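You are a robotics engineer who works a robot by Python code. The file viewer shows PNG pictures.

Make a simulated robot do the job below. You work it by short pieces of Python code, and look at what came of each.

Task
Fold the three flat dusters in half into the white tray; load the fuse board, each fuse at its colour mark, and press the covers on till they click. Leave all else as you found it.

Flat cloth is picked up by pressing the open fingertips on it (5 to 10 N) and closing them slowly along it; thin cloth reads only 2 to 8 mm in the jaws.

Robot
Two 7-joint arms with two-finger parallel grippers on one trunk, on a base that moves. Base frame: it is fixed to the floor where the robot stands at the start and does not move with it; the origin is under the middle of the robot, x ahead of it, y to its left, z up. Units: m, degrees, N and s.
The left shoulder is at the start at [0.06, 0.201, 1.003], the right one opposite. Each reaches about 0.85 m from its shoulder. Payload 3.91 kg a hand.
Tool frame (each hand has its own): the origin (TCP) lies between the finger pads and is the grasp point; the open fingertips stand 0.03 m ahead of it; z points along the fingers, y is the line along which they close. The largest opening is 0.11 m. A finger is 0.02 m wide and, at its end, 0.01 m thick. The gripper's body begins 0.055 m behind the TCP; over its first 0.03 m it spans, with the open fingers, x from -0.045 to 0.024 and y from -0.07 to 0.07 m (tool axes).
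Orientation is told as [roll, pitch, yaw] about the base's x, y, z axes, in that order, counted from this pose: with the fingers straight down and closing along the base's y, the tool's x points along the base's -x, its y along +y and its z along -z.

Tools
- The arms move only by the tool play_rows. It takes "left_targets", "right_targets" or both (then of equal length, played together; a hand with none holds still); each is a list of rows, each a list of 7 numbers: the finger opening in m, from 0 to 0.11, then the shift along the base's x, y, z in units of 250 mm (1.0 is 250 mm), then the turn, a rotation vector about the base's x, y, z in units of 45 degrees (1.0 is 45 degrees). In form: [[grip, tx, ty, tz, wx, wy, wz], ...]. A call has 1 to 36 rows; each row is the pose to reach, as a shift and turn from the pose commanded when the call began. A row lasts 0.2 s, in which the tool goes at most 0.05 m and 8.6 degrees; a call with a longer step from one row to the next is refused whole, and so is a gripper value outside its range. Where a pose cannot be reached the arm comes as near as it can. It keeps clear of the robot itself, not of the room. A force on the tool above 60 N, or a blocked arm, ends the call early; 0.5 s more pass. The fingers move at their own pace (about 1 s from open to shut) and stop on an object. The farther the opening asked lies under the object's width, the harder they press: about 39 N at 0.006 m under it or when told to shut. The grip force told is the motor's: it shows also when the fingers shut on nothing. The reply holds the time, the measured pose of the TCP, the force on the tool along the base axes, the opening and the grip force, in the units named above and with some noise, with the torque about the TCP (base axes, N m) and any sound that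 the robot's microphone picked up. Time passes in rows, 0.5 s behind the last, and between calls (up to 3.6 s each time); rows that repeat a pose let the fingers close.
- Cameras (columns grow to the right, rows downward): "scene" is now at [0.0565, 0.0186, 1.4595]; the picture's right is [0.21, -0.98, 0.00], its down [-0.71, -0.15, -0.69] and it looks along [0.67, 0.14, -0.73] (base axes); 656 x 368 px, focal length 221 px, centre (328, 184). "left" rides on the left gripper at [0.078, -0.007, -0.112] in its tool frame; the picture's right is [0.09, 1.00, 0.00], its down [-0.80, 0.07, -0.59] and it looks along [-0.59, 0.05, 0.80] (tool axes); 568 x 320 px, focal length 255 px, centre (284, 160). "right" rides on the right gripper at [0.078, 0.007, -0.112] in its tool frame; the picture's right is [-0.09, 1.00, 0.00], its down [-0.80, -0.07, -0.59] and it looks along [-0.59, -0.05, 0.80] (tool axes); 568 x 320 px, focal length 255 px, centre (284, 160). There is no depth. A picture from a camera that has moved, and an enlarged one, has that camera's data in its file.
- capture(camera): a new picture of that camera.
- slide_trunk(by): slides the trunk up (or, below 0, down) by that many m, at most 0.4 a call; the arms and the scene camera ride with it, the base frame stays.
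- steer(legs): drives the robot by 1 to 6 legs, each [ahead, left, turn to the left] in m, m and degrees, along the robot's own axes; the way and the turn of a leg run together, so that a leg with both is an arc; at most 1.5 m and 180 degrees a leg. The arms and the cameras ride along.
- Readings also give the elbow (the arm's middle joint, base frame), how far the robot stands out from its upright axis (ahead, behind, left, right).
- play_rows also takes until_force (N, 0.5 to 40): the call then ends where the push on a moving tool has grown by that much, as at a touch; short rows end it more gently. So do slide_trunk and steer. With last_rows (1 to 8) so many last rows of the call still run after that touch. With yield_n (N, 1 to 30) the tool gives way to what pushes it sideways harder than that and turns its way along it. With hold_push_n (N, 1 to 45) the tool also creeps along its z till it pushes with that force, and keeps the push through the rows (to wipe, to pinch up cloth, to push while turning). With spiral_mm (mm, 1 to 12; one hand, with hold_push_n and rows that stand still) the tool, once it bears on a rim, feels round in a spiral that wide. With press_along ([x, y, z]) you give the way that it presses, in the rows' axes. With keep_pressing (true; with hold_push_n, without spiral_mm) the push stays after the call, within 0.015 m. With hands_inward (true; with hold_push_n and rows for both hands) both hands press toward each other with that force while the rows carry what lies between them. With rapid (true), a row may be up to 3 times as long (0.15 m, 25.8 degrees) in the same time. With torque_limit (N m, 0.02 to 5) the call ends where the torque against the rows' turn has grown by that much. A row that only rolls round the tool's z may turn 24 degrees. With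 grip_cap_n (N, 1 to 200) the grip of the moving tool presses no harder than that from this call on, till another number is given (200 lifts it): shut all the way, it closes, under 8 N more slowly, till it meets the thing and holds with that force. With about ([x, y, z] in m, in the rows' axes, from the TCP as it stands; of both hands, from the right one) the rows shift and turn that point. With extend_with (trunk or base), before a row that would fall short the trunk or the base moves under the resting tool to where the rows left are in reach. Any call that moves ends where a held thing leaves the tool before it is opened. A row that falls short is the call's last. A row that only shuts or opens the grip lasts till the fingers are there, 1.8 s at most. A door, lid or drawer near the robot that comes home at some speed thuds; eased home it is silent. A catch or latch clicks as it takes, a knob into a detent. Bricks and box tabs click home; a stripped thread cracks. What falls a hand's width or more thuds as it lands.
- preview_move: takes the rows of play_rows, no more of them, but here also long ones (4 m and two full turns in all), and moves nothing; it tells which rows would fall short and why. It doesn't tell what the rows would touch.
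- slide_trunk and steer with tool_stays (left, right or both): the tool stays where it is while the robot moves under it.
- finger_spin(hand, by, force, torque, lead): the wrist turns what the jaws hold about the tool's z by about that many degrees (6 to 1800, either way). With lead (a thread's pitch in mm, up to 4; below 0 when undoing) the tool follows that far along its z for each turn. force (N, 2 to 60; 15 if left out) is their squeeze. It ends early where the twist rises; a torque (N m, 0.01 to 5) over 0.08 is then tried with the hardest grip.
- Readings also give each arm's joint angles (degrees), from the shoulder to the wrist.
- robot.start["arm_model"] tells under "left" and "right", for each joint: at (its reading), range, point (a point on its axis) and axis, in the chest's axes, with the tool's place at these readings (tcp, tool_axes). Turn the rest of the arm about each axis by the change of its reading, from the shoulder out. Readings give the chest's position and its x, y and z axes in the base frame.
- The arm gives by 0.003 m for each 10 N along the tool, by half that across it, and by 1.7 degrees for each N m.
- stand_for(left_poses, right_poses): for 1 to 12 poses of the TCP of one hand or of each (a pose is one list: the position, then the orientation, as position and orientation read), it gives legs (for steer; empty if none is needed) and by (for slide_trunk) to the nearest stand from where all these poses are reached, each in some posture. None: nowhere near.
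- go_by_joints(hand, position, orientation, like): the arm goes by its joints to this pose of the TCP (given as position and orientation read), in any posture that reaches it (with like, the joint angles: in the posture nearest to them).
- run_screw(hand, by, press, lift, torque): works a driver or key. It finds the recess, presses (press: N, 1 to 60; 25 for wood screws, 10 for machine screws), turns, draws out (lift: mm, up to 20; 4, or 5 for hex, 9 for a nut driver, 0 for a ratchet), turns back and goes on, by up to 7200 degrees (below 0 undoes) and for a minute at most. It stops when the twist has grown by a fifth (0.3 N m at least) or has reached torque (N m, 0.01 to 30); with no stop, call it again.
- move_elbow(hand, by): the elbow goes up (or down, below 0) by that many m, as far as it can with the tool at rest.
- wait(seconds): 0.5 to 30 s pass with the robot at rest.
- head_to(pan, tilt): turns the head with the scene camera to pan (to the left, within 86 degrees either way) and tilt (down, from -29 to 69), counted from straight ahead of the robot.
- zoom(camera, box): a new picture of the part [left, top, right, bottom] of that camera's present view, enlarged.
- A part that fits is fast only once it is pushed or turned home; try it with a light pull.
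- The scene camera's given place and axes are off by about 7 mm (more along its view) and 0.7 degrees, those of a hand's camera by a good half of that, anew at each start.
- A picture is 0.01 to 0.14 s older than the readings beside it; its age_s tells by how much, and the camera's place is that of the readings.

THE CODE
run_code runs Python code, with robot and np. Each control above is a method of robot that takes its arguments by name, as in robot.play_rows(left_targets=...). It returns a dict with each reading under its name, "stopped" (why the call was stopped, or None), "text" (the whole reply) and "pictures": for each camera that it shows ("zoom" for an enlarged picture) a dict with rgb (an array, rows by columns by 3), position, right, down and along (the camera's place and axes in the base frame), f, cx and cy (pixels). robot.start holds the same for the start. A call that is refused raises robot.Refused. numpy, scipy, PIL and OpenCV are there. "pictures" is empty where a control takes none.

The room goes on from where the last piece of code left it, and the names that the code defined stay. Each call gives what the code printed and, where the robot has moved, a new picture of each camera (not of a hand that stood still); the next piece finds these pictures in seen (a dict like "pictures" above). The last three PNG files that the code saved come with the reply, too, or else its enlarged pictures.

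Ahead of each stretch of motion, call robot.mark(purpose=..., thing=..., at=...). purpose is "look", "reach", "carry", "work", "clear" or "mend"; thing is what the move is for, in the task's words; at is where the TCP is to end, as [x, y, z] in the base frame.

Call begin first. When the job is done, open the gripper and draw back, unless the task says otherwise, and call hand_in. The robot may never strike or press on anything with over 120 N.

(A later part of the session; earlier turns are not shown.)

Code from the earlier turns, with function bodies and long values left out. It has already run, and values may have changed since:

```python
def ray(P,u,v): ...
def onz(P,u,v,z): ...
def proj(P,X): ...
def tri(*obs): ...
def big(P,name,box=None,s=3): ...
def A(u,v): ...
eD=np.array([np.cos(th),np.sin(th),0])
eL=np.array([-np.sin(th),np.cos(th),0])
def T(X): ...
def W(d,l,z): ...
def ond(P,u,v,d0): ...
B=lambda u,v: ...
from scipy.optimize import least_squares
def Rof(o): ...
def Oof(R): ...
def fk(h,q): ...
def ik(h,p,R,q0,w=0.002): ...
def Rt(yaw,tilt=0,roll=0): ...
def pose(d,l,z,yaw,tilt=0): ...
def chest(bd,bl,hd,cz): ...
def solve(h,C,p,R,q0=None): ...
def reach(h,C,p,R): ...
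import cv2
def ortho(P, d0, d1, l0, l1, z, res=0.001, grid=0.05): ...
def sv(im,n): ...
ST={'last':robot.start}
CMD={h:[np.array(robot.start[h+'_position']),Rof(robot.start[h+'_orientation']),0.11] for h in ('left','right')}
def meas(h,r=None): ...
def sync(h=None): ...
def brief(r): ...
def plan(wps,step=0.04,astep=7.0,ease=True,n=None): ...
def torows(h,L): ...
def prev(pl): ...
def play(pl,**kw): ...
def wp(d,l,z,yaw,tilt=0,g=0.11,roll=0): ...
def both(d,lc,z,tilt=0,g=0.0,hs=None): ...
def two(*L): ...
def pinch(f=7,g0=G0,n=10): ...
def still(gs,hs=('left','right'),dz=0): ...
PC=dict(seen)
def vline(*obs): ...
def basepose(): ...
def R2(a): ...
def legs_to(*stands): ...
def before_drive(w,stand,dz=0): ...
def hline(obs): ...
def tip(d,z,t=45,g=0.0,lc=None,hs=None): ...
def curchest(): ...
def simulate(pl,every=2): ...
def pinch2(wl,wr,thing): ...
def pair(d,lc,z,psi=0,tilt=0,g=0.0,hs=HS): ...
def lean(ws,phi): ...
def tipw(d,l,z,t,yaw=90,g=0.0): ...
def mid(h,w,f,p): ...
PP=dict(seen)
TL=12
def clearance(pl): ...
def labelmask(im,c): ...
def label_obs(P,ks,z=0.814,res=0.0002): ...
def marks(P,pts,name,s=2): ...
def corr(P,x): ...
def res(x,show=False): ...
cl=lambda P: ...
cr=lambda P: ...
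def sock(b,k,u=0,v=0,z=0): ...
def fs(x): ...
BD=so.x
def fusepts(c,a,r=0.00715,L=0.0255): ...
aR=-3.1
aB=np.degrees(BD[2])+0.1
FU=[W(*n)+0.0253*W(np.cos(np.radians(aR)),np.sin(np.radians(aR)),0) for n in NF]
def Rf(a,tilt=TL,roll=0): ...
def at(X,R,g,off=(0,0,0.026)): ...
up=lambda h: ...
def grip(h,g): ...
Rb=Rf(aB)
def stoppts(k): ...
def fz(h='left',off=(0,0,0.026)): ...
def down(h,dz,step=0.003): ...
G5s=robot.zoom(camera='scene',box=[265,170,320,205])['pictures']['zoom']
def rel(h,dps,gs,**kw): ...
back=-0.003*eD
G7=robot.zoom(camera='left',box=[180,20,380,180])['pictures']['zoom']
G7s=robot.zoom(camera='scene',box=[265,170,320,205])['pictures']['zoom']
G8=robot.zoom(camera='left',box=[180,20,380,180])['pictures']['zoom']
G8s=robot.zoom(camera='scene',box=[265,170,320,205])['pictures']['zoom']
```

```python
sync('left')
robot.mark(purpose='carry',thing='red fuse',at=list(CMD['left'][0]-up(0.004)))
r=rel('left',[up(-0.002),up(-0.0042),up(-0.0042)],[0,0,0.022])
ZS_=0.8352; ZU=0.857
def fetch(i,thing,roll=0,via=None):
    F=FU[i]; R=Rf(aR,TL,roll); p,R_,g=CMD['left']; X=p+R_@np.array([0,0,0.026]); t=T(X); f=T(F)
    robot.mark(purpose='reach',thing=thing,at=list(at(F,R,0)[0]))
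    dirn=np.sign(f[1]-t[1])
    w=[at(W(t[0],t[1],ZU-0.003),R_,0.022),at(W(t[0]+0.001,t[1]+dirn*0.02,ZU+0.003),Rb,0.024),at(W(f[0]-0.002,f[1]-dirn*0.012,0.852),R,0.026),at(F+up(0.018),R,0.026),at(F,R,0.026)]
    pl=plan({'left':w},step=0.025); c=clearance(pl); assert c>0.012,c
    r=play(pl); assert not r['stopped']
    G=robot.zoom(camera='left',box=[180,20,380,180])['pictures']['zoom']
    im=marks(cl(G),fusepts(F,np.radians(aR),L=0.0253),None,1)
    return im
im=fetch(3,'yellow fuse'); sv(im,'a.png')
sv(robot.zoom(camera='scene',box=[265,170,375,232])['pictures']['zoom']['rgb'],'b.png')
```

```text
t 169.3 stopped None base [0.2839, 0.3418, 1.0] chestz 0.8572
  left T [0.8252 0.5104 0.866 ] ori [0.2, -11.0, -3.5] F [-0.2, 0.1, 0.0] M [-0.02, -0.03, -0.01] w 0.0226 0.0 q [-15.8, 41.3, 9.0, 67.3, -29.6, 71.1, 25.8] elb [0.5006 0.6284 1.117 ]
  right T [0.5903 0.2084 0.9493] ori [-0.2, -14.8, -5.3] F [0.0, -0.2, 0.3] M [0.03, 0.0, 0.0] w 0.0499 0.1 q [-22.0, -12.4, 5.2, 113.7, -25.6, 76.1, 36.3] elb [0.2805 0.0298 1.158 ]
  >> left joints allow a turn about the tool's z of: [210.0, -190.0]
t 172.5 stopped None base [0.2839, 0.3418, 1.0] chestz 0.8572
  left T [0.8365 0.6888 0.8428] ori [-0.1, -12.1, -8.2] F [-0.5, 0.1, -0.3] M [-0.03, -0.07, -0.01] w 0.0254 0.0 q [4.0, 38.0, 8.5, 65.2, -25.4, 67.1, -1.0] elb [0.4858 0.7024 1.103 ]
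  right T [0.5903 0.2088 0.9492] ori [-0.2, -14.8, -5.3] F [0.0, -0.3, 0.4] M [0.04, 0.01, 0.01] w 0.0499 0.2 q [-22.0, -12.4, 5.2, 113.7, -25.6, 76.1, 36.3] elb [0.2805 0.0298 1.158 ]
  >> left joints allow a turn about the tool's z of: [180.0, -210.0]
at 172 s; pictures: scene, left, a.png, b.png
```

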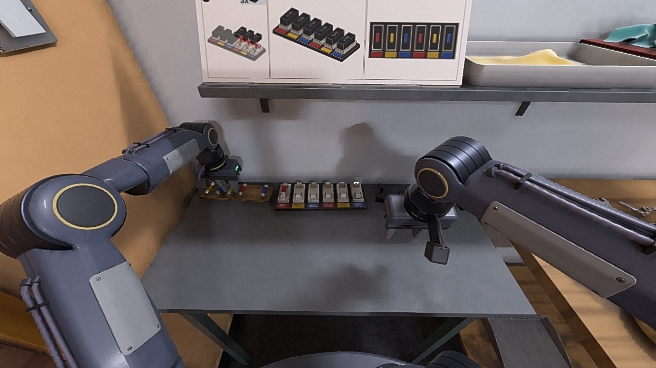

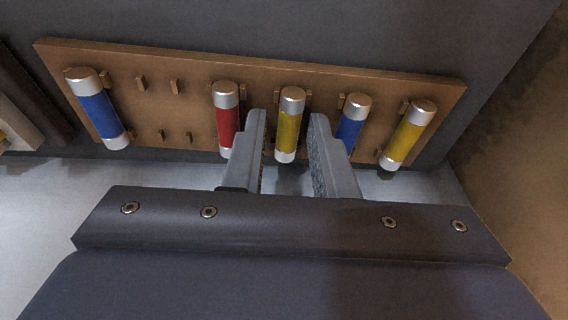

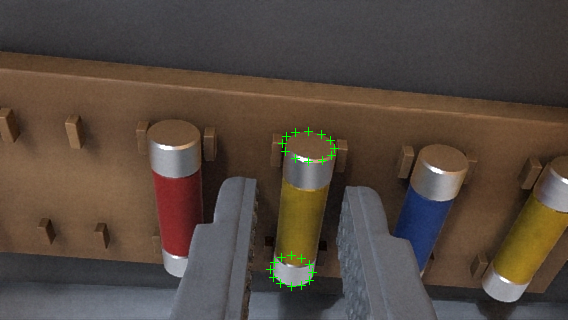

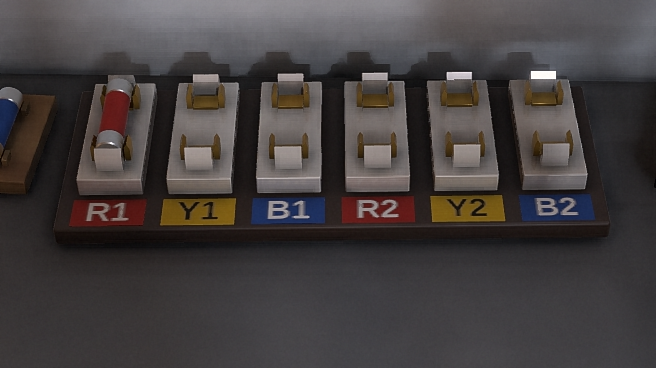

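```python
def place(i,k,thing,roll=0,force=12):
    r=grip('left',0.0); assert 0.010<r['left_gripper_width']<0.015
    F=FU[i]; R=Rf(aR,TL,roll); f=T(F); S=T(sock(BD,k,z=ZS_))
    robot.mark(purpose='carry',thing=thing,at=list(at(sock(BD,k,z=ZS_),Rb,0)[0]))
    w=[at(F+up(0.02),R,0),at(W(f[0]-0.002,f[1]-0.03,0.856),R,0),at(sock(BD,k,v=0.022,z=0.859),Rb,0),at(sock(BD,k,z=0.849),Rb,0)]
    pl=plan({'left':w},step=0.028); c=clearance(pl); assert c>0.012,c
    r=play(pl); assert not r['stopped']
    G=robot.zoom(camera='left',box=[180,20,380,180])['pictures']['zoom']
    X=W(*fz()); print('hover err',fz()-T(sock(BD,k,z=0.849)))
    im=marks(cl(G),fusepts(X,np.radians(aB),L=0.0253)+sum([stoppts(j) for j in range(6)],[]),None,1)
    r=play(down('left',0.022,0.0035),until_force=force)
    print('seat',fz()-S)
    return im,abs(fz()[2]-ZS_)<0.0013
im,ok=place(3,1,'yellow fuse')
sv(im,'a.png')
if ok:
    robot.mark(purpose='clear',thing='yellow fuse',at=list(CMD['left'][0]))
    r=grip('left',0.022)
    sv(fetch(0,'blue fuse'),'b.png')
sv(robot.zoom(camera='scene',box=[265,170,375,232])['pictures']['zoom']['rgb'],'c.png')
```

```text
t 173.2 stopped None base [0.2839, 0.3418, 1.0] chestz 0.8572
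  left T [0.8364 0.6889 0.843 ] ori [-0.2, -12.0, -8.2] F [-0.4, 0.1, -0.2] M [-0.02, -0.06, -0.01] w 0.0125 38.9 q [4.0, 38.0, 8.5, 65.2, -25.4, 67.2, -1.0] elb [0.4858 0.7024 1.103 ]
  right T [0.5903 0.2088 0.9492] ori [-0.2, -14.8, -5.3] F [0.1, -0.4, 0.4] M [0.06, 0.03, 0.02] w 0.0499 0.1 q [-22.0, -12.4, 5.2, 113.7, -25.6, 76.1, 36.3] elb [0.2805 0.0298 1.158 ]
  >> left joints allow a turn about the tool's z of: [180.0, -210.0]
t 176.4 stopped None base [0.2839, 0.3418, 1.0] chestz 0.8574
  left T [0.82   0.4634 0.8746] ori [0.2, -12.0, -3.5] F [-0.4, 0.2, -0.3] M [-0.03, -0.05, -0.01] w 0.0125 39.2 q [-21.3, 42.8, 8.7, 66.2, -30.1, 71.8, 30.9] elb [0.5027 0.6055 1.119 ]
  right T [0.5903 0.2083 0.9491] ori [-0.2, -14.8, -5.3] F [-0.1, -0.4, 0.3] M [0.05, 0.0, 0.01] w 0.0499 0.1 q [-22.0, -12.4, 5.2, 113.7, -25.6, 76.1, 36.3] elb [0.2805 0.0298 1.158 ]
  >> left joints allow a turn about the tool's z of: [220.0, -180.0]
hover err [-0.0003  0.0005  0.0002]
t 178.5 stopped stopped in row 7 (left hand): the force on the tool changed by as much as was asked; the commanded pose now lies on the row's line, as far along as the tool got base [0.2839, 0.3418, 1.0] chestz 0.8573
  left T [0.8205 0.4628 0.8609] ori [0.3, -12.0, -3.3] F [-0.2, 0.3, 0.1] M [-0.03, -0.06, -0.01] w 0.0125 39.1 q [-21.1, 43.3, 8.2, 67.8, -30.3, 69.6, 31.7] elb [0.5048 0.6047 1.117 ]
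  right T [0.5904 0.2083 0.9491] ori [-0.2, -14.8, -5.3] F [0.1, -0.1, 0.3] M [0.02, 0.01, 0.0] w 0.0499 0.0 q [-22.0, -12.4, 5.2, 113.7, -25.6, 76.1, 36.3] elb [0.2804 0.0308 1.158 ]
  >> left joints allow a turn about the tool's z of: [220.0, -180.0] | stopped in row 7 (left hand): the force on the tool changed by as much as was asked; the commanded pose now lies on the row's line, as far along as the tool got
seat [0.0001 0.     0.0003]
t 179.1 stopped None base [0.2839, 0.3418, 1.0] chestz 0.8574
  left T [0.8203 0.4636 0.8611] ori [0.3, -12.0, -3.3] F [-0.5, 0.1, 0.0] M [-0.02, -0.07, -0.01] w 0.0226 0.0 q [-21.1, 43.3, 8.2, 67.8, -30.3, 69.7, 31.6] elb [0.5048 0.6047 1.117 ]
  right T [0.5903 0.2083 0.9492] ori [-0.2, -14.8, -5.3] F [-0.1, -0.3, 0.4] M [0.04, 0.0, 0.01] w 0.0499 0.1 q [-22.0, -12.4, 5.2, 113.7, -25.6, 76.1, 36.3] elb [0.2805 0.0298 1.158 ]
  >> left joints allow a turn about the tool's z of: [220.0, -180.0]
t 181.6 stopped None base [0.2839, 0.3418, 1.0] chestz 0.8574
  left T [0.8307 0.5783 0.8427] ori [-0.3, -12.3, -8.2] F [-0.3, 0.2, -0.1] M [-0.04, -0.05, -0.01] w 0.0254 0.1 q [-7.4, 38.8, 8.4, 71.1, -27.9, 64.8, 13.2] elb [0.4924 0.6628 1.114 ]
  right T [0.5903 0.2085 0.9492] ori [-0.2, -14.8, -5.3] F [0.0, -0.4, 0.4] M [0.05, 0.01, 0.01] w 0.0499 0.1 q [-22.0, -12.4, 5.2, 113.7, -25.6, 76.1, 36.3] elb [0.2805 0.0298 1.158 ]
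  >> left joints allow a turn about the tool's z of: [200.0, -200.0]
at 182 s; pictures: scene, left, a.png, b.png, c.png
```

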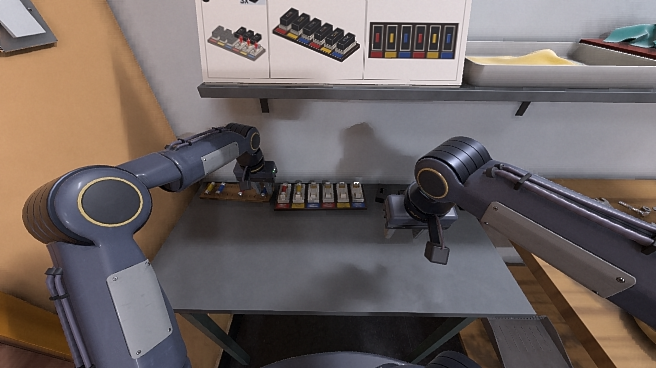

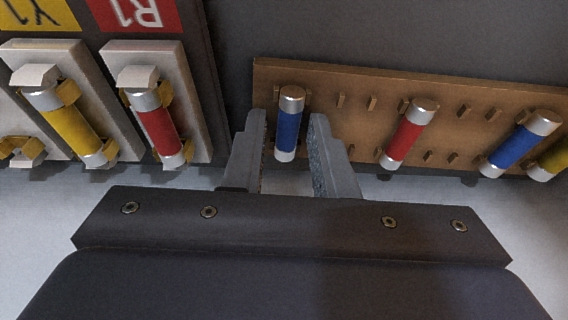

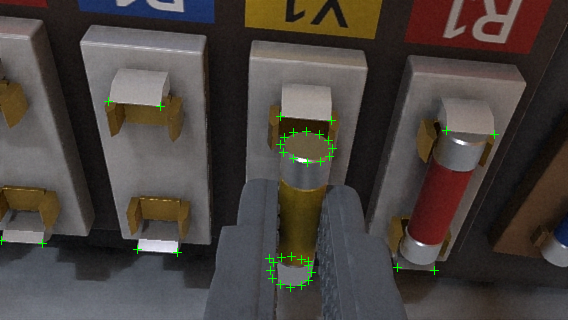

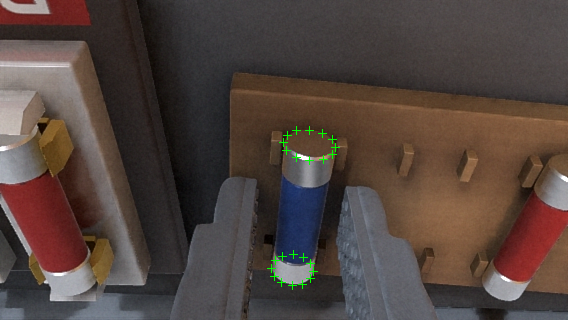

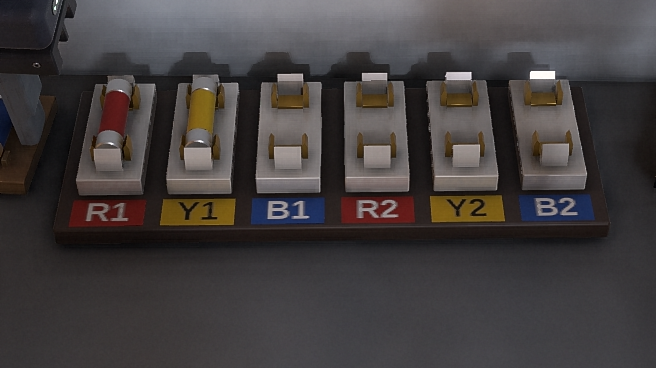

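```python
def brief(r):
    ST['last']=r
    s='t %s '%r['time_s']+('STOP ' if r['stopped'] else '')
    for h in SHOW:
        p,R=meas(h,r)
        s+=' %s T%s ori%s F%s w %s/%s q%s elb%s'%(h,T(p),r[h+'_orientation'],r[h+'_force'],r[h+'_gripper_width'],r[h+'_gripper_force'],np.round(r[h+'_joint angles']).astype(int),T(r[h+'_elbow']).round(2))
    print(s)
    known=('time_s','left_','right_','trunk travel','robot x','stands out','chest','head pan','left joints allow','right joints allow')
    ex=[l for l in r['text'].split('\n') if not l.startswith(known)]
    if ex: print('  >>',' | '.join(ex))
SHOW=['left']
def release(thing):
    robot.mark(purpose='clear',thing=thing,at=list(CMD['left'][0])); return grip('left',0.022)
im1,ok=place(0,2,'blue fuse',force=10); assert ok
release('blue fuse')
im2=fetch(2,'red fuse')
im3,ok=place(2,3,'red fuse',force=10); assert ok
release('red fuse')
sv(np.vstack([np.hstack([im1,im2]),np.hstack([im3,im3*0])]),'a.png')
sv(robot.zoom(camera='scene',box=[265,170,375,232])['pictures']['zoom']['rgb'],'c.png')
```

```text
t 182.4  left T[0.8306 0.5782 0.8419] ori[-0.3, -12.2, -8.2] F[-0.3, 0.2, 0.0] w 0.0125/39.2 q[ -7  39   8  71 -28  65  13] elb[0.49 0.66 1.11]
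t 185.1  left T[0.8219 0.4169 0.8746] ori[-0.5, -11.9, -3.3] F[-0.1, 0.3, -0.2] w 0.0125/38.7 q[-26  47   7  62 -29  73  34] elb[0.51 0.58 1.11]
hover err [-0.0001  0.0006  0.0002]
t 187.2 STOP  left T[0.8219 0.4157 0.86  ] ori[-0.4, -12.0, -3.3] F[0.0, 0.2, 0.1] w 0.0125/39.4 q[-25  47   8  64 -30  71  35] elb[0.52 0.58 1.11]
  >> stopped in row 7 (left hand): the force on the tool changed by as much as was asked; the commanded pose now lies on the row's line, as far along as the tool got
seat [-0.     -0.0004 -0.0006]
t 188.0  left T[0.8218 0.4164 0.859 ] ori[-0.4, -11.9, -3.3] F[-0.3, 0.2, -0.2] w 0.0226/0.0 q[-25  47   8  64 -30  71  35] elb[0.52 0.58 1.11]
t 191.1  left T[0.8338 0.6533 0.8424] ori[0.0, -12.1, -7.7] F[-0.3, 0.2, 0.0] w 0.0254/0.0 q[  0  38   7  68 -26  66   4] elb[0.49 0.69 1.11]
t 191.8  left T[0.8337 0.6534 0.8425] ori[0.0, -12.0, -8.2] F[-0.3, 0.3, 0.1] w 0.0125/39.2 q[  0  38   7  68 -26  66   3] elb[0.49 0.69 1.11]
t 194.8  left T[0.8232 0.3686 0.8745] ori[0.1, -12.1, -3.1] F[-0.3, 0.3, -0.2] w 0.0125/39.4 q[-31  52   7  56 -30  76  38] elb[0.52 0.54 1.1 ]
hover err [-0.0002 -0.0004  0.0001]
t 196.8 STOP  left T[0.8237 0.3691 0.8607] ori[0.0, -12.1, -3.2] F[-0.1, -0.5, -0.3] w 0.0125/39.2 q[-31  52   7  58 -30  73  38] elb[0.52 0.54 1.1 ]
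  >> stopped in row 7 (left hand): the force on the tool changed by as much as was asked; the commanded pose now lies on the row's line, as far along as the tool got
seat [0.0002 0.0001 0.0001]
t 197.5  left T[0.8236 0.3698 0.8609] ori[0.0, -12.0, -3.2] F[-0.3, 0.2, -0.2] w 0.0226/0.0 q[-31  52   7  58 -30  73  38] elb[0.52 0.54 1.1 ]
at 198 s; pictures: scene, left, a.png, c.png
```

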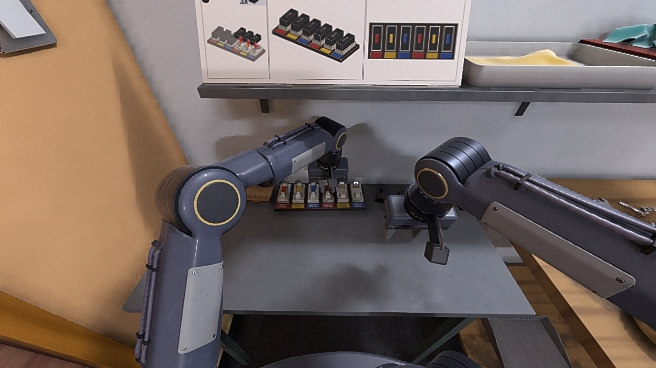

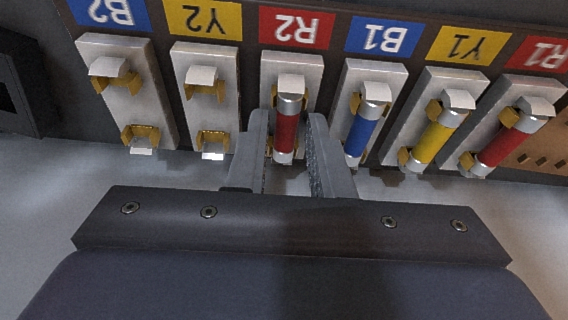

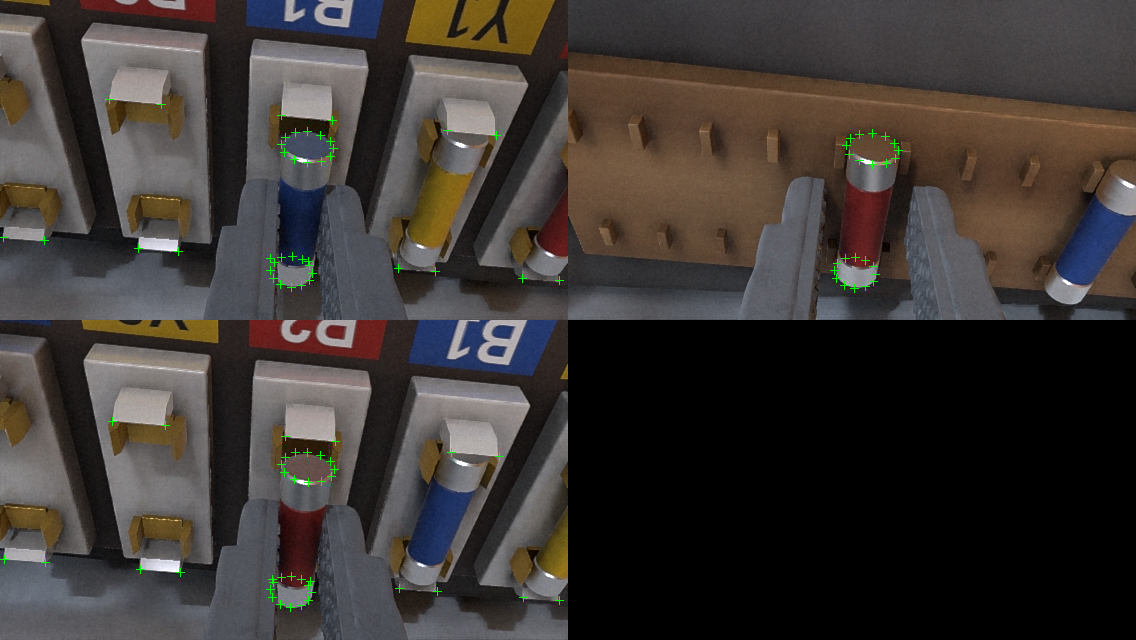

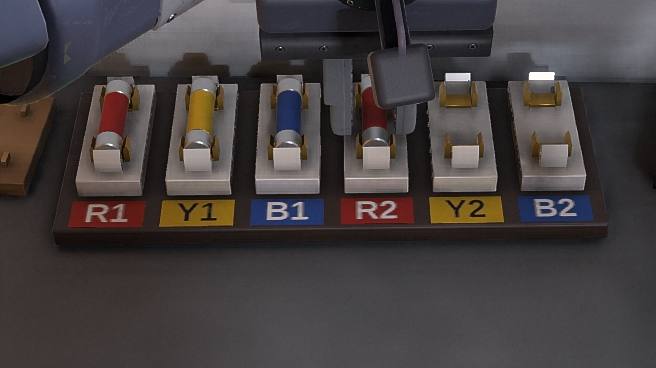

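```python
OFF=(0,0,0.0272); F=FU[5]; R=Rf(aR,TL,7); f=T(F); t=fz()
robot.mark(purpose='reach',thing='yellow fuse',at=list(at(F,R,0,OFF)[0]))
w=[at(W(t[0],t[1],ZU-0.003),CMD['left'][1],0.022),at(W(t[0]+0.001,t[1]+0.02,ZU+0.003),Rb,0.022),at(W(0.84,0.68,0.857),Rf(aR,TL,5),0.022),at(W(f[0]-0.001,f[1]-0.012,0.85),R,0.022,OFF),at(F+up(0.016)-0.001*eL,R,0.022,OFF),at(F,R,0.022,OFF)]
pl=plan({'left':w},step=0.03); print(clearance(pl)); simulate(pl,30)
r=play(pl); assert not r['stopped']
G=robot.zoom(camera='left',box=[180,20,380,180])['pictures']['zoom']
_=marks(cl(G),fusepts(F,np.radians(aR),L=0.0253),'a.png',1)
sv(robot.zoom(camera='scene',box=[150,120,280,215])['pictures']['zoom']['rgb'],'c.png')
```

```text
0.018
left 0 [0.824 0.37  0.879] [-31.  52.   7.  55. -29.  76.  37.] 0.0 elb [0.52 0.54 1.1 ] wr [0.78 0.37 1.08]
left 15 [0.841 0.761 0.844] [  7.  40.   5.  60. -29.  68.  -8.] 0.0 elb [0.49 0.71 1.09] wr [0.8  0.74 1.04]
t 201.1  left T[0.8403 0.7623 0.844 ] ori[7.3, -11.9, -9.8] F[0.3, 0.2, 1.7] w 0.0226/0.0 q[  6  39   3  60 -28  67  -8] elb[0.49 0.71 1.1 ]
at 201 s; pictures: scene, left, a.png, c.png
```

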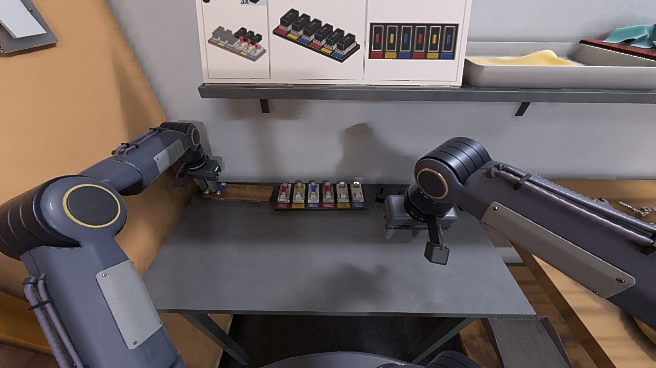

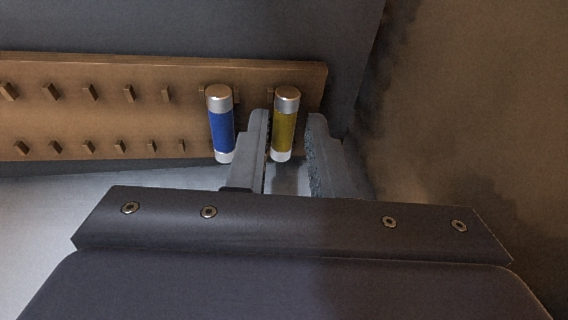

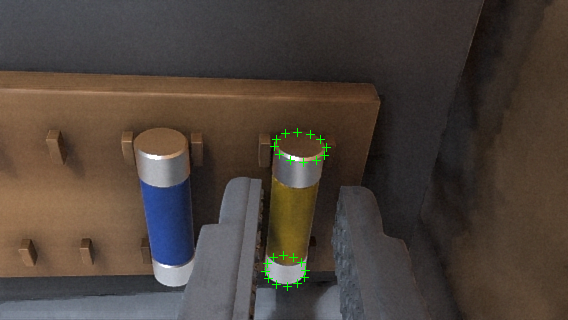

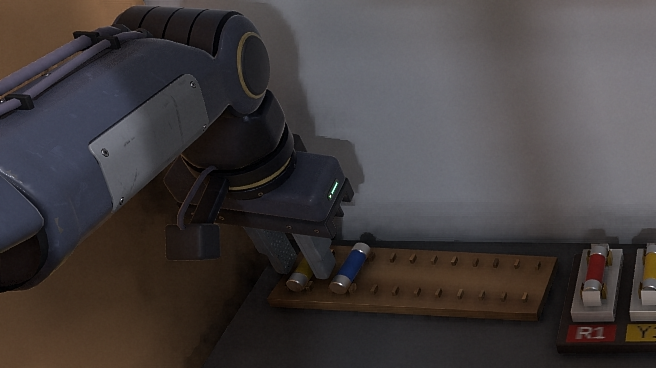

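```python
r=rel('left',[up(0.0006),up(0.0006)],[0.022,0.0])
assert 0.010<r['left_gripper_width']<0.015
p,R_=meas('left'); o=R_.T@(F-p); print('in hand',o); OFF=(o[0],0,o[2])
k=4; robot.mark(purpose='carry',thing='yellow fuse',at=list(at(sock(BD,k,z=ZS_),Rb,0,OFF)[0]))
w=[at(F+up(0.02)-0.002*eL,R,0,OFF),at(W(f[0]-0.002,f[1]-0.035,0.855),R,0,OFF),at(W(0.828,0.55,0.859),Rf(0),0,OFF),at(sock(BD,k,v=0.022,z=0.858),Rb,0,OFF),at(sock(BD,k,z=0.849),Rb,0,OFF)]
pl=plan({'left':w},step=0.032); print(clearance(pl)); rr=prev(pl); assert 'every row' in rr['text']
r=play(pl); assert not r['stopped']
G=robot.zoom(camera='left',box=[180,20,380,180])['pictures']['zoom']
print('hover err',fz(off=OFF)-T(sock(BD,k,z=0.849)))
_=marks(cl(G),fusepts(W(*fz(off=OFF)),np.radians(aB),L=0.0253)+sum([stoppts(j) for j in range(6)],[]),'a.png',2)
```

```text
t 202.1  left T[0.8407 0.7616 0.8439] ori[7.3, -11.9, -9.8] F[-0.3, 0.0, 0.0] w 0.0125/39.0 q[  6  39   3  60 -28  67  -8] elb[0.49 0.71 1.1 ]
in hand [-0.0003 -0.0009  0.0275]
0.016
16 rows: every row is in reach
t 205.7  left T[0.8242 0.3216 0.8755] ori[0.2, -12.2, -3.2] F[-0.4, 0.2, -0.3] w 0.0125/38.8 q[-36  57   6  48 -28  78  40] elb[0.53 0.51 1.09]
hover err [-0.0002 -0.0004 -0.0003]
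at 206 s; pictures: scene, left, a.png
```

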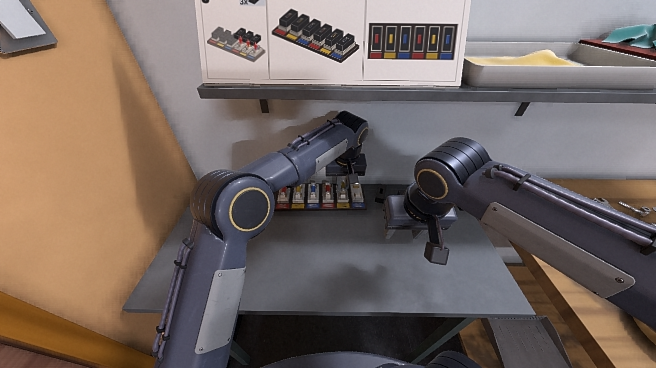

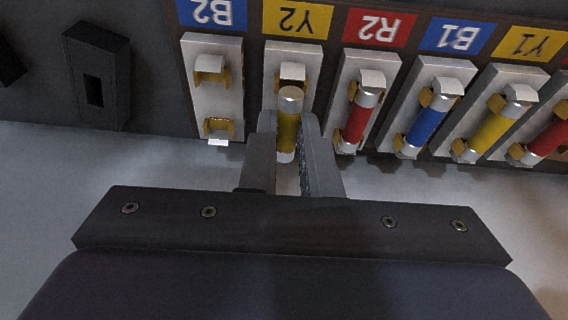

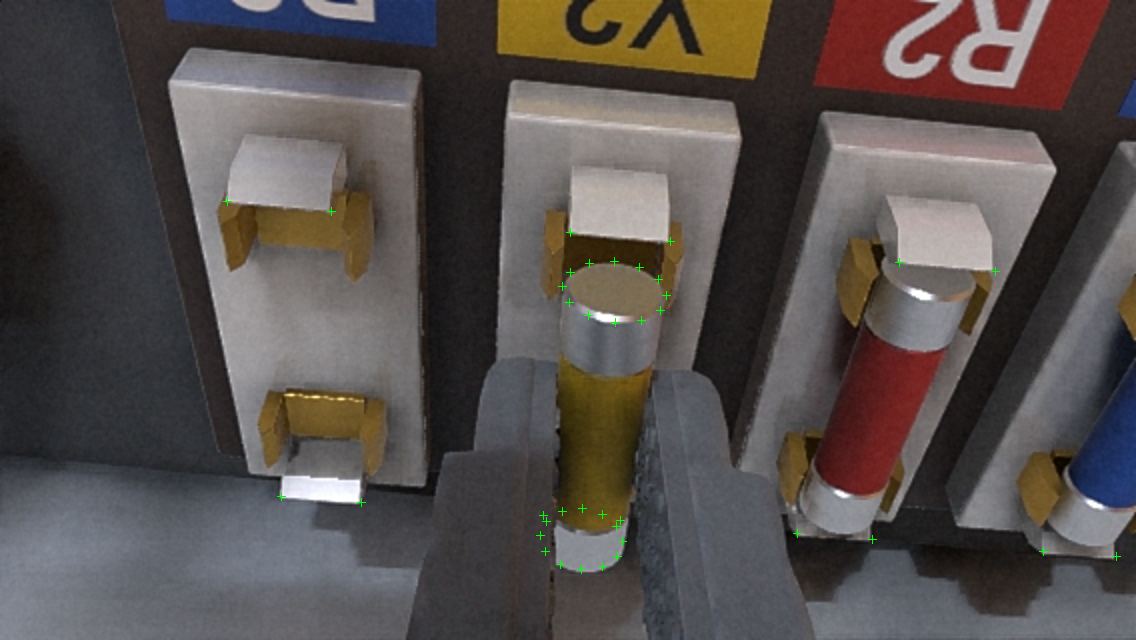

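```python
HV4=dict(seen)
r=play(down('left',0.022,0.0035),until_force=10)
e=fz(off=OFF)-T(sock(BD,4,z=ZS_)); print('seat',e); assert abs(e[2])<0.0013
release('yellow fuse')
im2=fetch(4,'blue fuse')
im3,ok=place(4,5,'blue fuse',force=10); assert ok
release('blue fuse')
sv(np.hstack([im2,im3]),'a.png')
sv(robot.zoom(camera='scene',box=[265,170,375,232])['pictures']['zoom']['rgb'],'c.png')
```

```text
t 207.7 STOP  left T[0.8239 0.322  0.8619] ori[0.1, -12.2, -3.2] F[-0.5, -0.6, 0.2] w 0.0125/39.0 q[-35  57   7  50 -30  77  41] elb[0.53 0.51 1.08]
  >> stopped in row 7 (left hand): the force on the tool changed by as much as was asked; the commanded pose now lies on the row's line, as far along as the tool got
seat [-0.0005 -0.     -0.0001]
t 208.5  left T[0.8238 0.3225 0.862 ] ori[0.2, -12.2, -3.2] F[-0.3, 0.3, 0.0] w 0.0226/0.1 q[-35  57   7  50 -30  77  41] elb[0.53 0.51 1.08]
t 212.9  left T[0.839  0.7273 0.8426] ori[0.2, -11.8, -8.3] F[-0.3, 0.2, 0.0] w 0.0254/0.0 q[  7  39   8  61 -24  69  -6] elb[0.49 0.71 1.1 ]
t 214.3  left T[0.8396 0.7266 0.8428] ori[0.2, -11.7, -8.3] F[-0.3, 0.1, 0.1] w 0.0125/39.1 q[  7  39   8  61 -24  69  -6] elb[0.49 0.71 1.1 ]
t 219.2  left T[0.8268 0.2757 0.8747] ori[0.0, -11.8, -2.9] F[-0.3, 0.3, -0.2] w 0.0125/39.1 q[-40  65   6  36 -27  84  41] elb[0.54 0.47 1.06]
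hover err [0.0001 0.0005 0.0002]
t 221.3 STOP  left T[0.8269 0.2751 0.8608] ori[0.0, -11.7, -3.0] F[-0.3, -0.9, 0.2] w 0.0125/39.0 q[-39  65   5  39 -27  81  41] elb[0.54 0.47 1.06]
  >> stopped in row 7 (left hand): the force on the tool changed by as much as was asked; the commanded pose now lies on the row's line, as far along as the tool got
seat [ 0.0001 -0.0001  0.0001]
t 221.8  left T[0.8269 0.2756 0.8608] ori[0.1, -11.7, -3.0] F[-0.2, 0.2, -0.1] w 0.0226/0.1 q[-39  65   5  39 -27  82  41] elb[0.54 0.47 1.06]
at 222 s; pictures: scene, left, a.png, c.png
```

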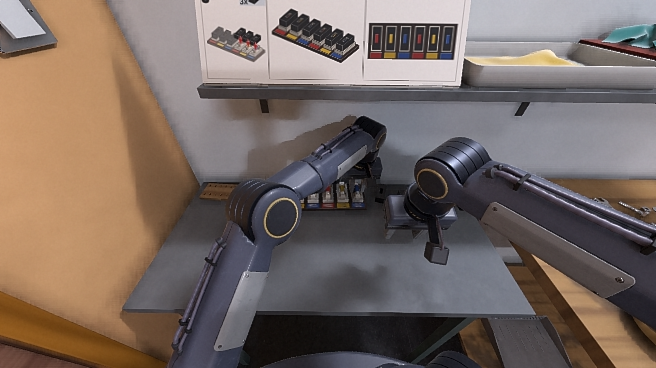

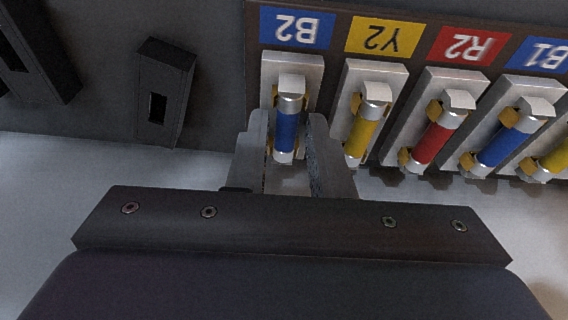

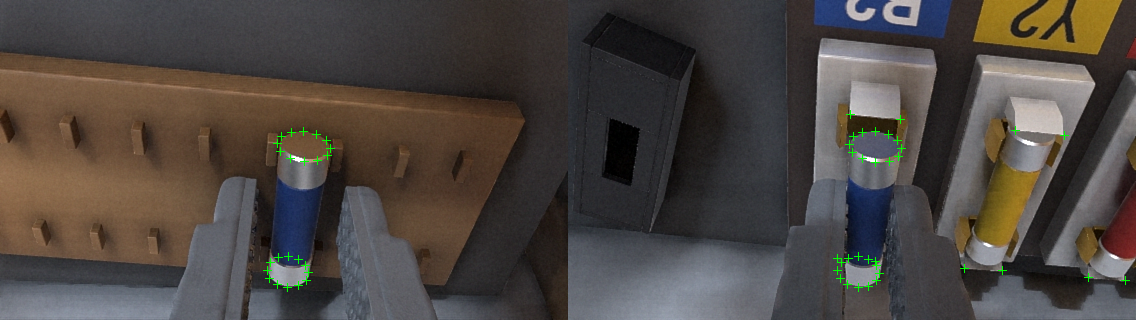

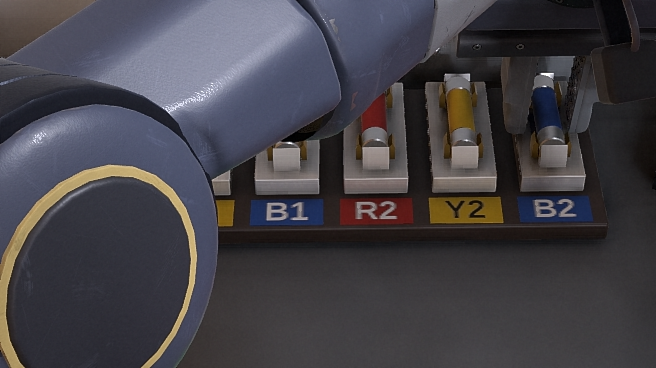

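```python
def bright(P,g=0.55,gain=1.5):
    Q=dict(P); x=P['rgb'].astype('f4')/255; x=cv2.GaussianBlur(x,(0,0),0.7); Q['rgb']=(np.clip(gain*x**g-0.15,0,1)*255).astype('u1'); return Q
K1=robot.zoom(camera='left',box=[80,25,260,160])['pictures']['zoom']
K2=robot.zoom(camera='right',box=[60,130,340,230])['pictures']['zoom']
big(bright(K1),'a.png',None,2); big(bright(K2),'b.png',None,2)
big(bright(HV4['left']),'c.png',(0,0,190,150),5)
```

```text
at 222 s; pictures: a.png, b.png, c.png
```

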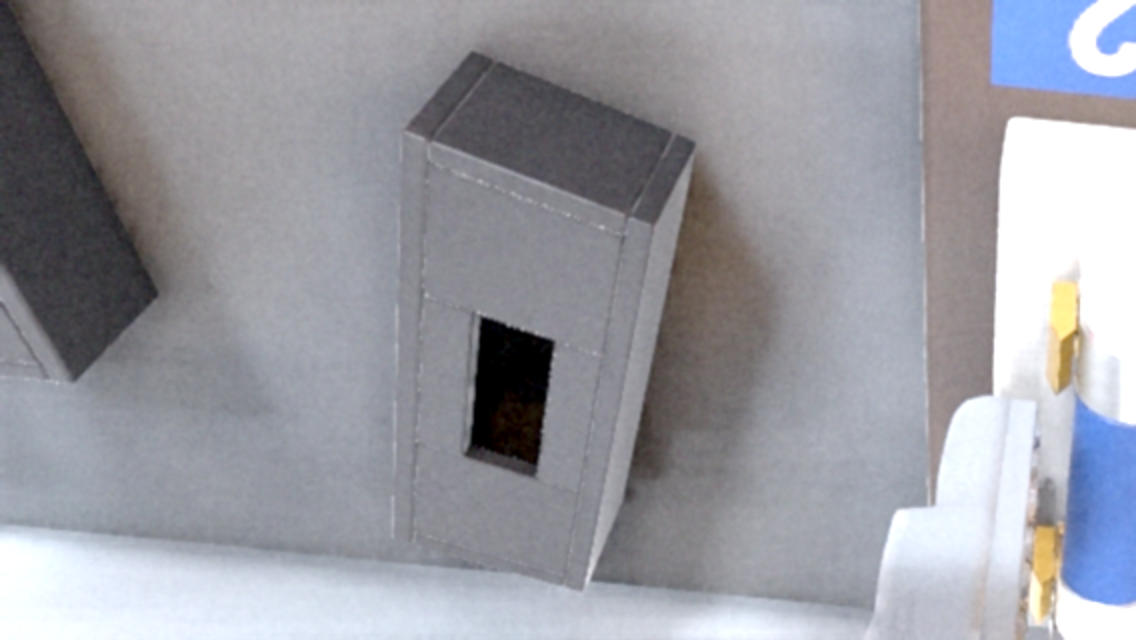

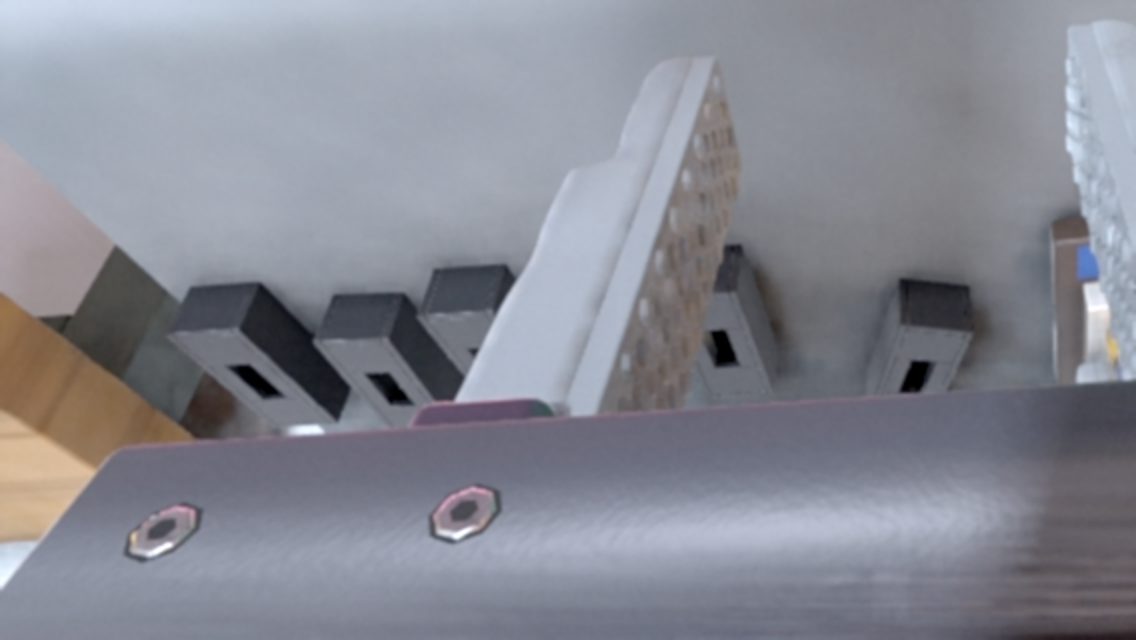

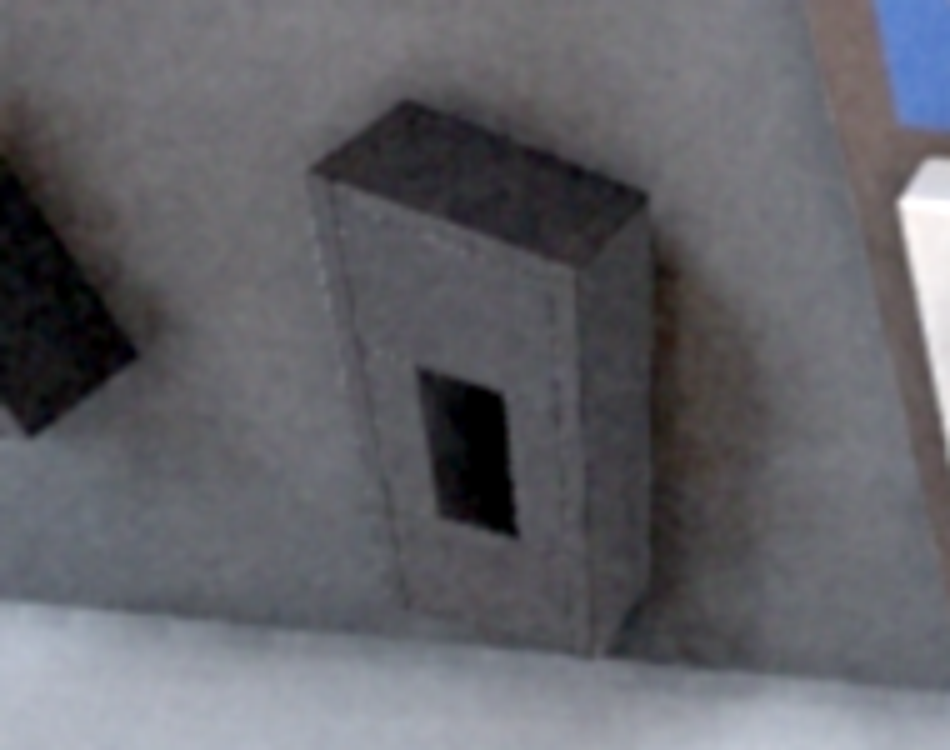

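```python
def cpt(c,u,v,z):
    a=c[2]; return W(c[0]+np.cos(a)*u-np.sin(a)*v,c[1]+np.sin(a)*u+np.cos(a)*v,z)
H4_=cl(HV4['left']); K1c=cl(K1); K2c=cr(K2)
# (P, su(-1 near), sv(+1 left), top?, pixel)
CV=[(K1c,-1,-1,1,(402/2,131/2)),(K1c,-1,1,1,(652/2,226/2)),(K1c,1,1,1,(584/2,590/2)),(K1c,1,-1,1,(393/2,536/2)),(K1c,-1,-1,0,(474/2,50/2)),(K1c,-1,1,0,(696/2,143/2)),
(H4_,-1,-1,1,(309/5,172/5)),(H4_,-1,1,1,(577/5,269/5)),(H4_,1,1,1,(596/5,657/5)),(H4_,-1,-1,0,(407/5,98/5)),(H4_,-1,1,0,(651/5,197/5)),
(K2c,-1,-1,0,(900/2,278/2)),(K2c,-1,1,0,(970/2,285/2)),(K2c,-1,-1,1,(900/2,324/2)),(K2c,-1,1,1,(974/2,333/2))]
def fc(x):
    out=[]
    for P,su,sv_,t,px in CV:
        X=cpt(x,su*x[3],sv_*x[4],x[5] if t else x[6]); out+=list((proj(P,X)-px)/P['f']*np.linalg.norm(X-P['position'])*1000)
    return np.array(out)
so=least_squares(fc,[0.84,0.19,-0.3,0.033,0.014,0.825,0.802],x_scale=0.001); CX=so.x; print(CX,np.degrees(CX[2]),so.fun.round(1))
ZC=CX[5]
print('window',[T(onz(K1c,u/2,v/2,ZC)) for u,v in [(472,311),(555,340),(537,477),(462,456)]],np.mean([T(onz(K1c,u/2,v/2,ZC)) for u,v in [(472,311),(555,340),(537,477),(462,456)]],0))
print('wall',np.linalg.norm(onz(K1c,402/2,131/2,ZC)-onz(K1c,430/2,141/2,ZC)))
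print('table far',T(onz(K1c,100/2,533/2,CX[6])),T(onz(K1c,800/2,601/2,CX[6])))
ims=[ortho(bright(P),0.76,0.90,-0.09,0.25,ZC,0.0003,0.02) for P in (K2c,cr(PC['right']),cl(PC['left']),cr(PP['right']),cl(PP['left']))]
sv(np.vstack(ims[:3]),'a.png'); sv(np.vstack(ims[3:]),'b.png')
```

```text
[ 0.8392  0.1928 -0.3025  0.0344  0.0137  0.8223  0.8012] -17.33179275612787 [ 0.2  0.2  0.2  0.2 -0.1 -0.2  0.3 -0.3 -0.3  0.4 -0.   0.1 -0.5  0.1  0.1  0.5 -0.2  0.4 -0.2  0.1 -0.2 -0.5  0.2 -0.4  0.3 -0.1  0.5 -0.2 -0.  -0.7]
window [array([0.8255, 0.1914, 0.8223]), array([0.8285, 0.201 , 0.8223]), array([0.853 , 0.1935, 0.8223]), array([0.8505, 0.1838, 0.8223])] [0.8394 0.1924 0.8223]
wall 0.002914927050144968
table far [0.8972 0.1028 0.8012] [0.8973 0.2244 0.8012]
at 222 s; pictures: a.png, b.png
```

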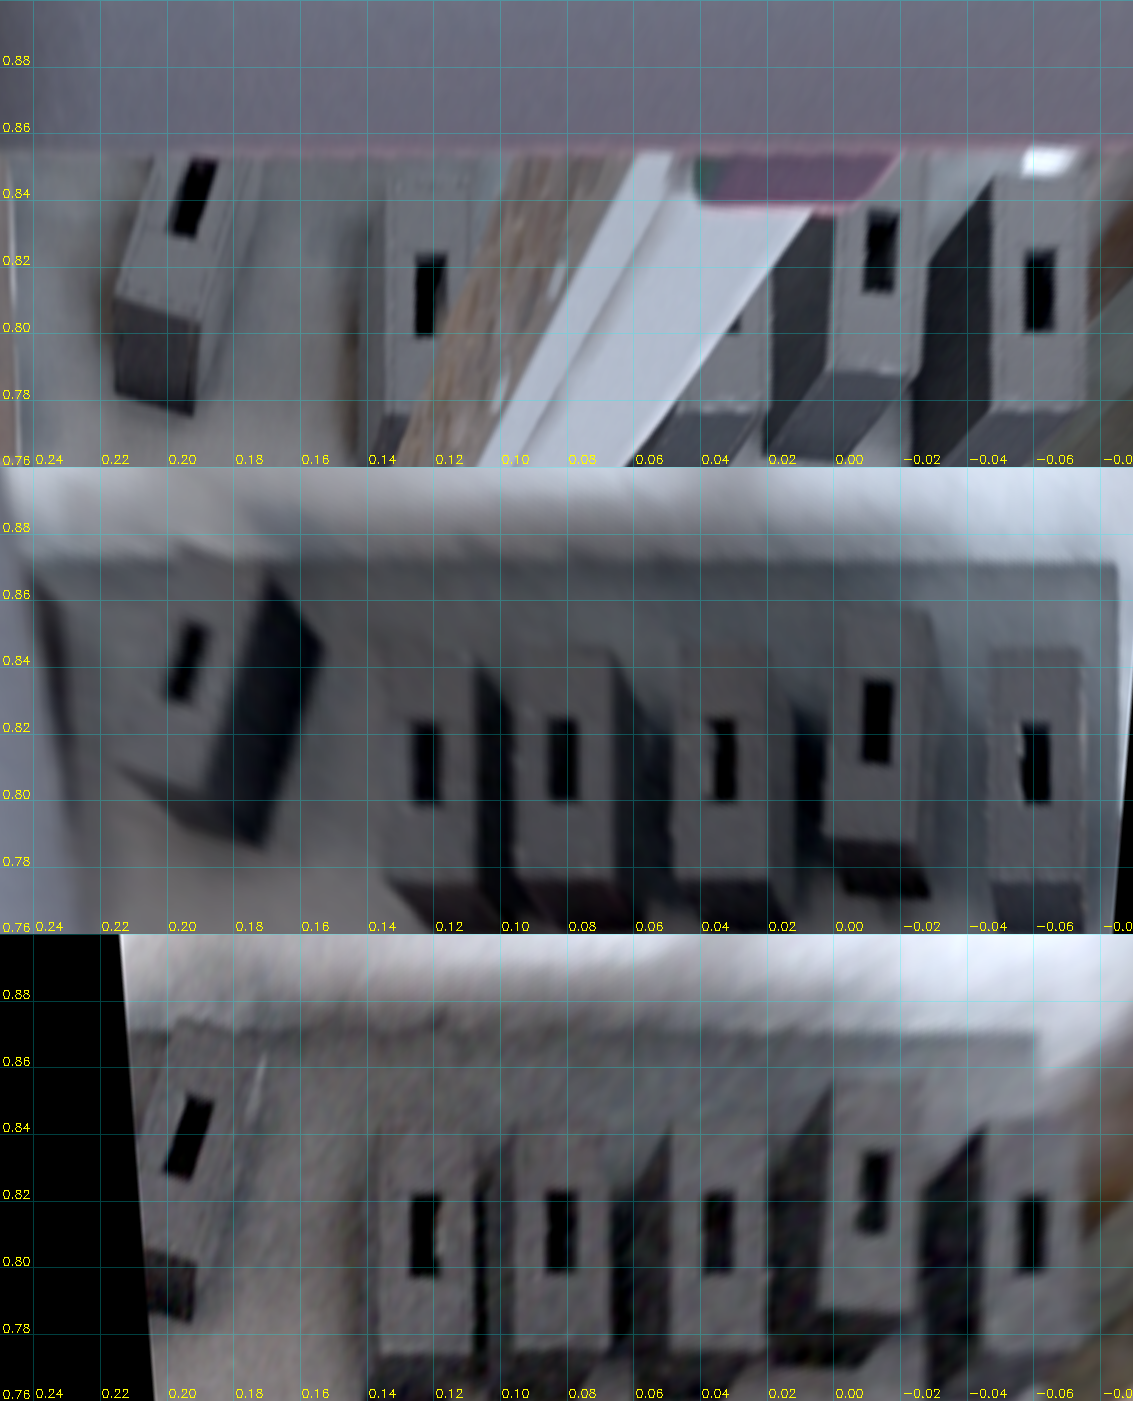

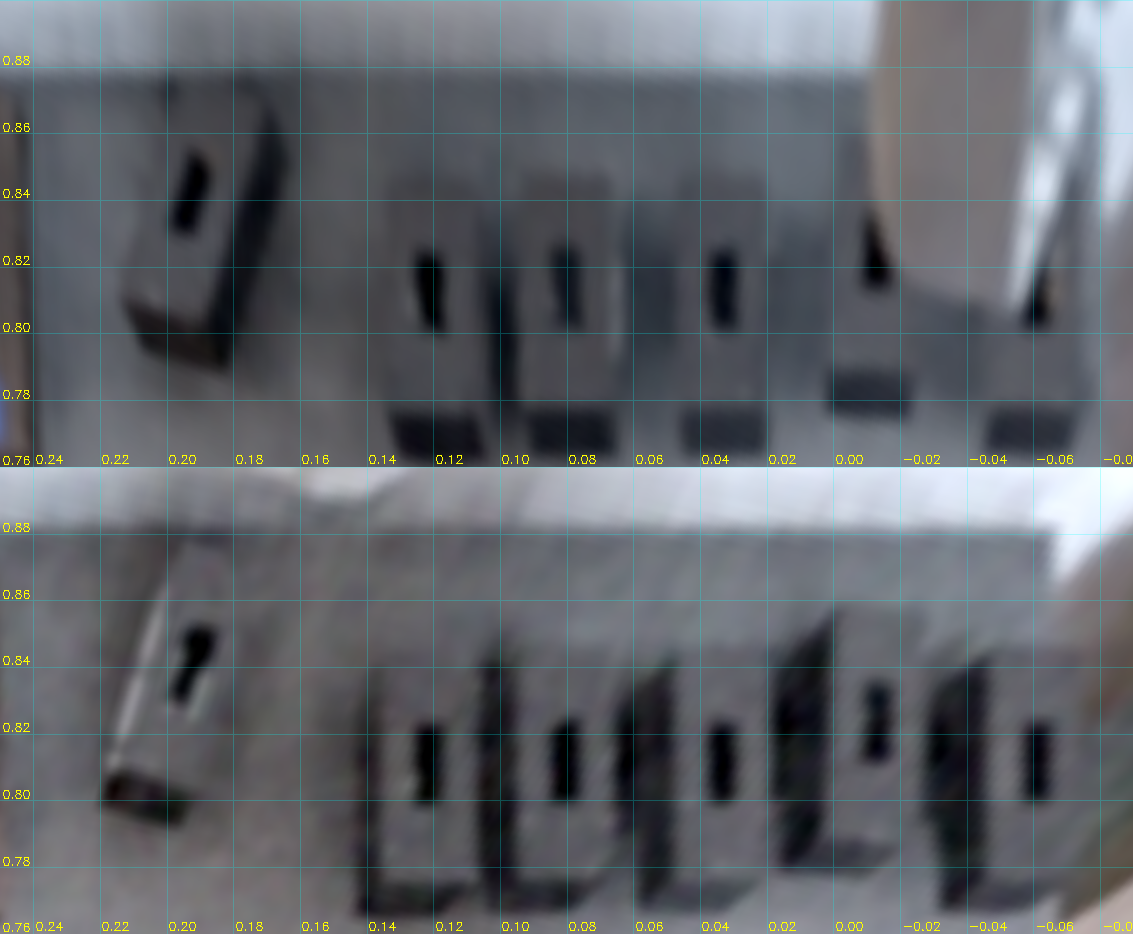

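```python
SHOW=['left','right']; sync('right')
t=fz()
robot.mark(purpose='reach',thing='cover',at=list(W(0.835,0.193,0.84)))
wl=[at(W(t[0],t[1],0.858),CMD['left'][1],0.022),wp(0.80,0.33,0.888,0,12,0.022),wp(0.72,0.50,0.895,0,14,0.022),wp(0.66,0.64,0.90,0,18,0.022)]
r0=CMD['right']
wr=[(r0[0],r0[1],0.05),wp(0.615,0.19,0.93,0,14,0.046),wp(0.70,0.165,0.895,-3,13,0.042),wp(0.80,0.165,0.882,-8,TL,0.04)]
pl=plan({'left':wl,'right':wr},step=0.035); print(clearance(pl)); rr=prev(pl); assert 'every row' in rr['text']
print(min(np.linalg.norm(a[0]-b[0]) for a,b in zip(pl['left'],pl['right'])))
r=play(pl)
V2=robot.capture(camera='right')['pictures']['right']
V2a=robot.zoom(camera='right',box=[0,10,284,200])['pictures']['zoom']
V2b=robot.zoom(camera='right',box=[284,0,568,190])['pictures']['zoom']
big(bright(V2a),'a.png',None,2); big(bright(V2b,0.7,1.3),'b.png',None,2)
sv(robot.zoom(camera='scene',box=[265,170,375,232])['pictures']['zoom']['rgb'],'c.png')
```

```text
0.013
14 rows: every row is in reach
0.23567910765563024
t 225.8  left T[0.6602 0.6405 0.8997] ori[-0.1, -18.1, -5.1] F[-0.4, 0.2, 0.0] w 0.0226/0.1 q[-12   3  -2 106 -24  57  11] elb[0.3  0.69 1.18] right T[0.7998 0.1662 0.882 ] ori[1.4, -11.9, -13.4] F[-0.1, -0.3, 0.3] w 0.0398/0.1 q[-10  21  -8  85 -21  64  22] elb[0.46 0.1  1.16]
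at 226 s; pictures: scene, right, left, a.png, b.png, c.png
```

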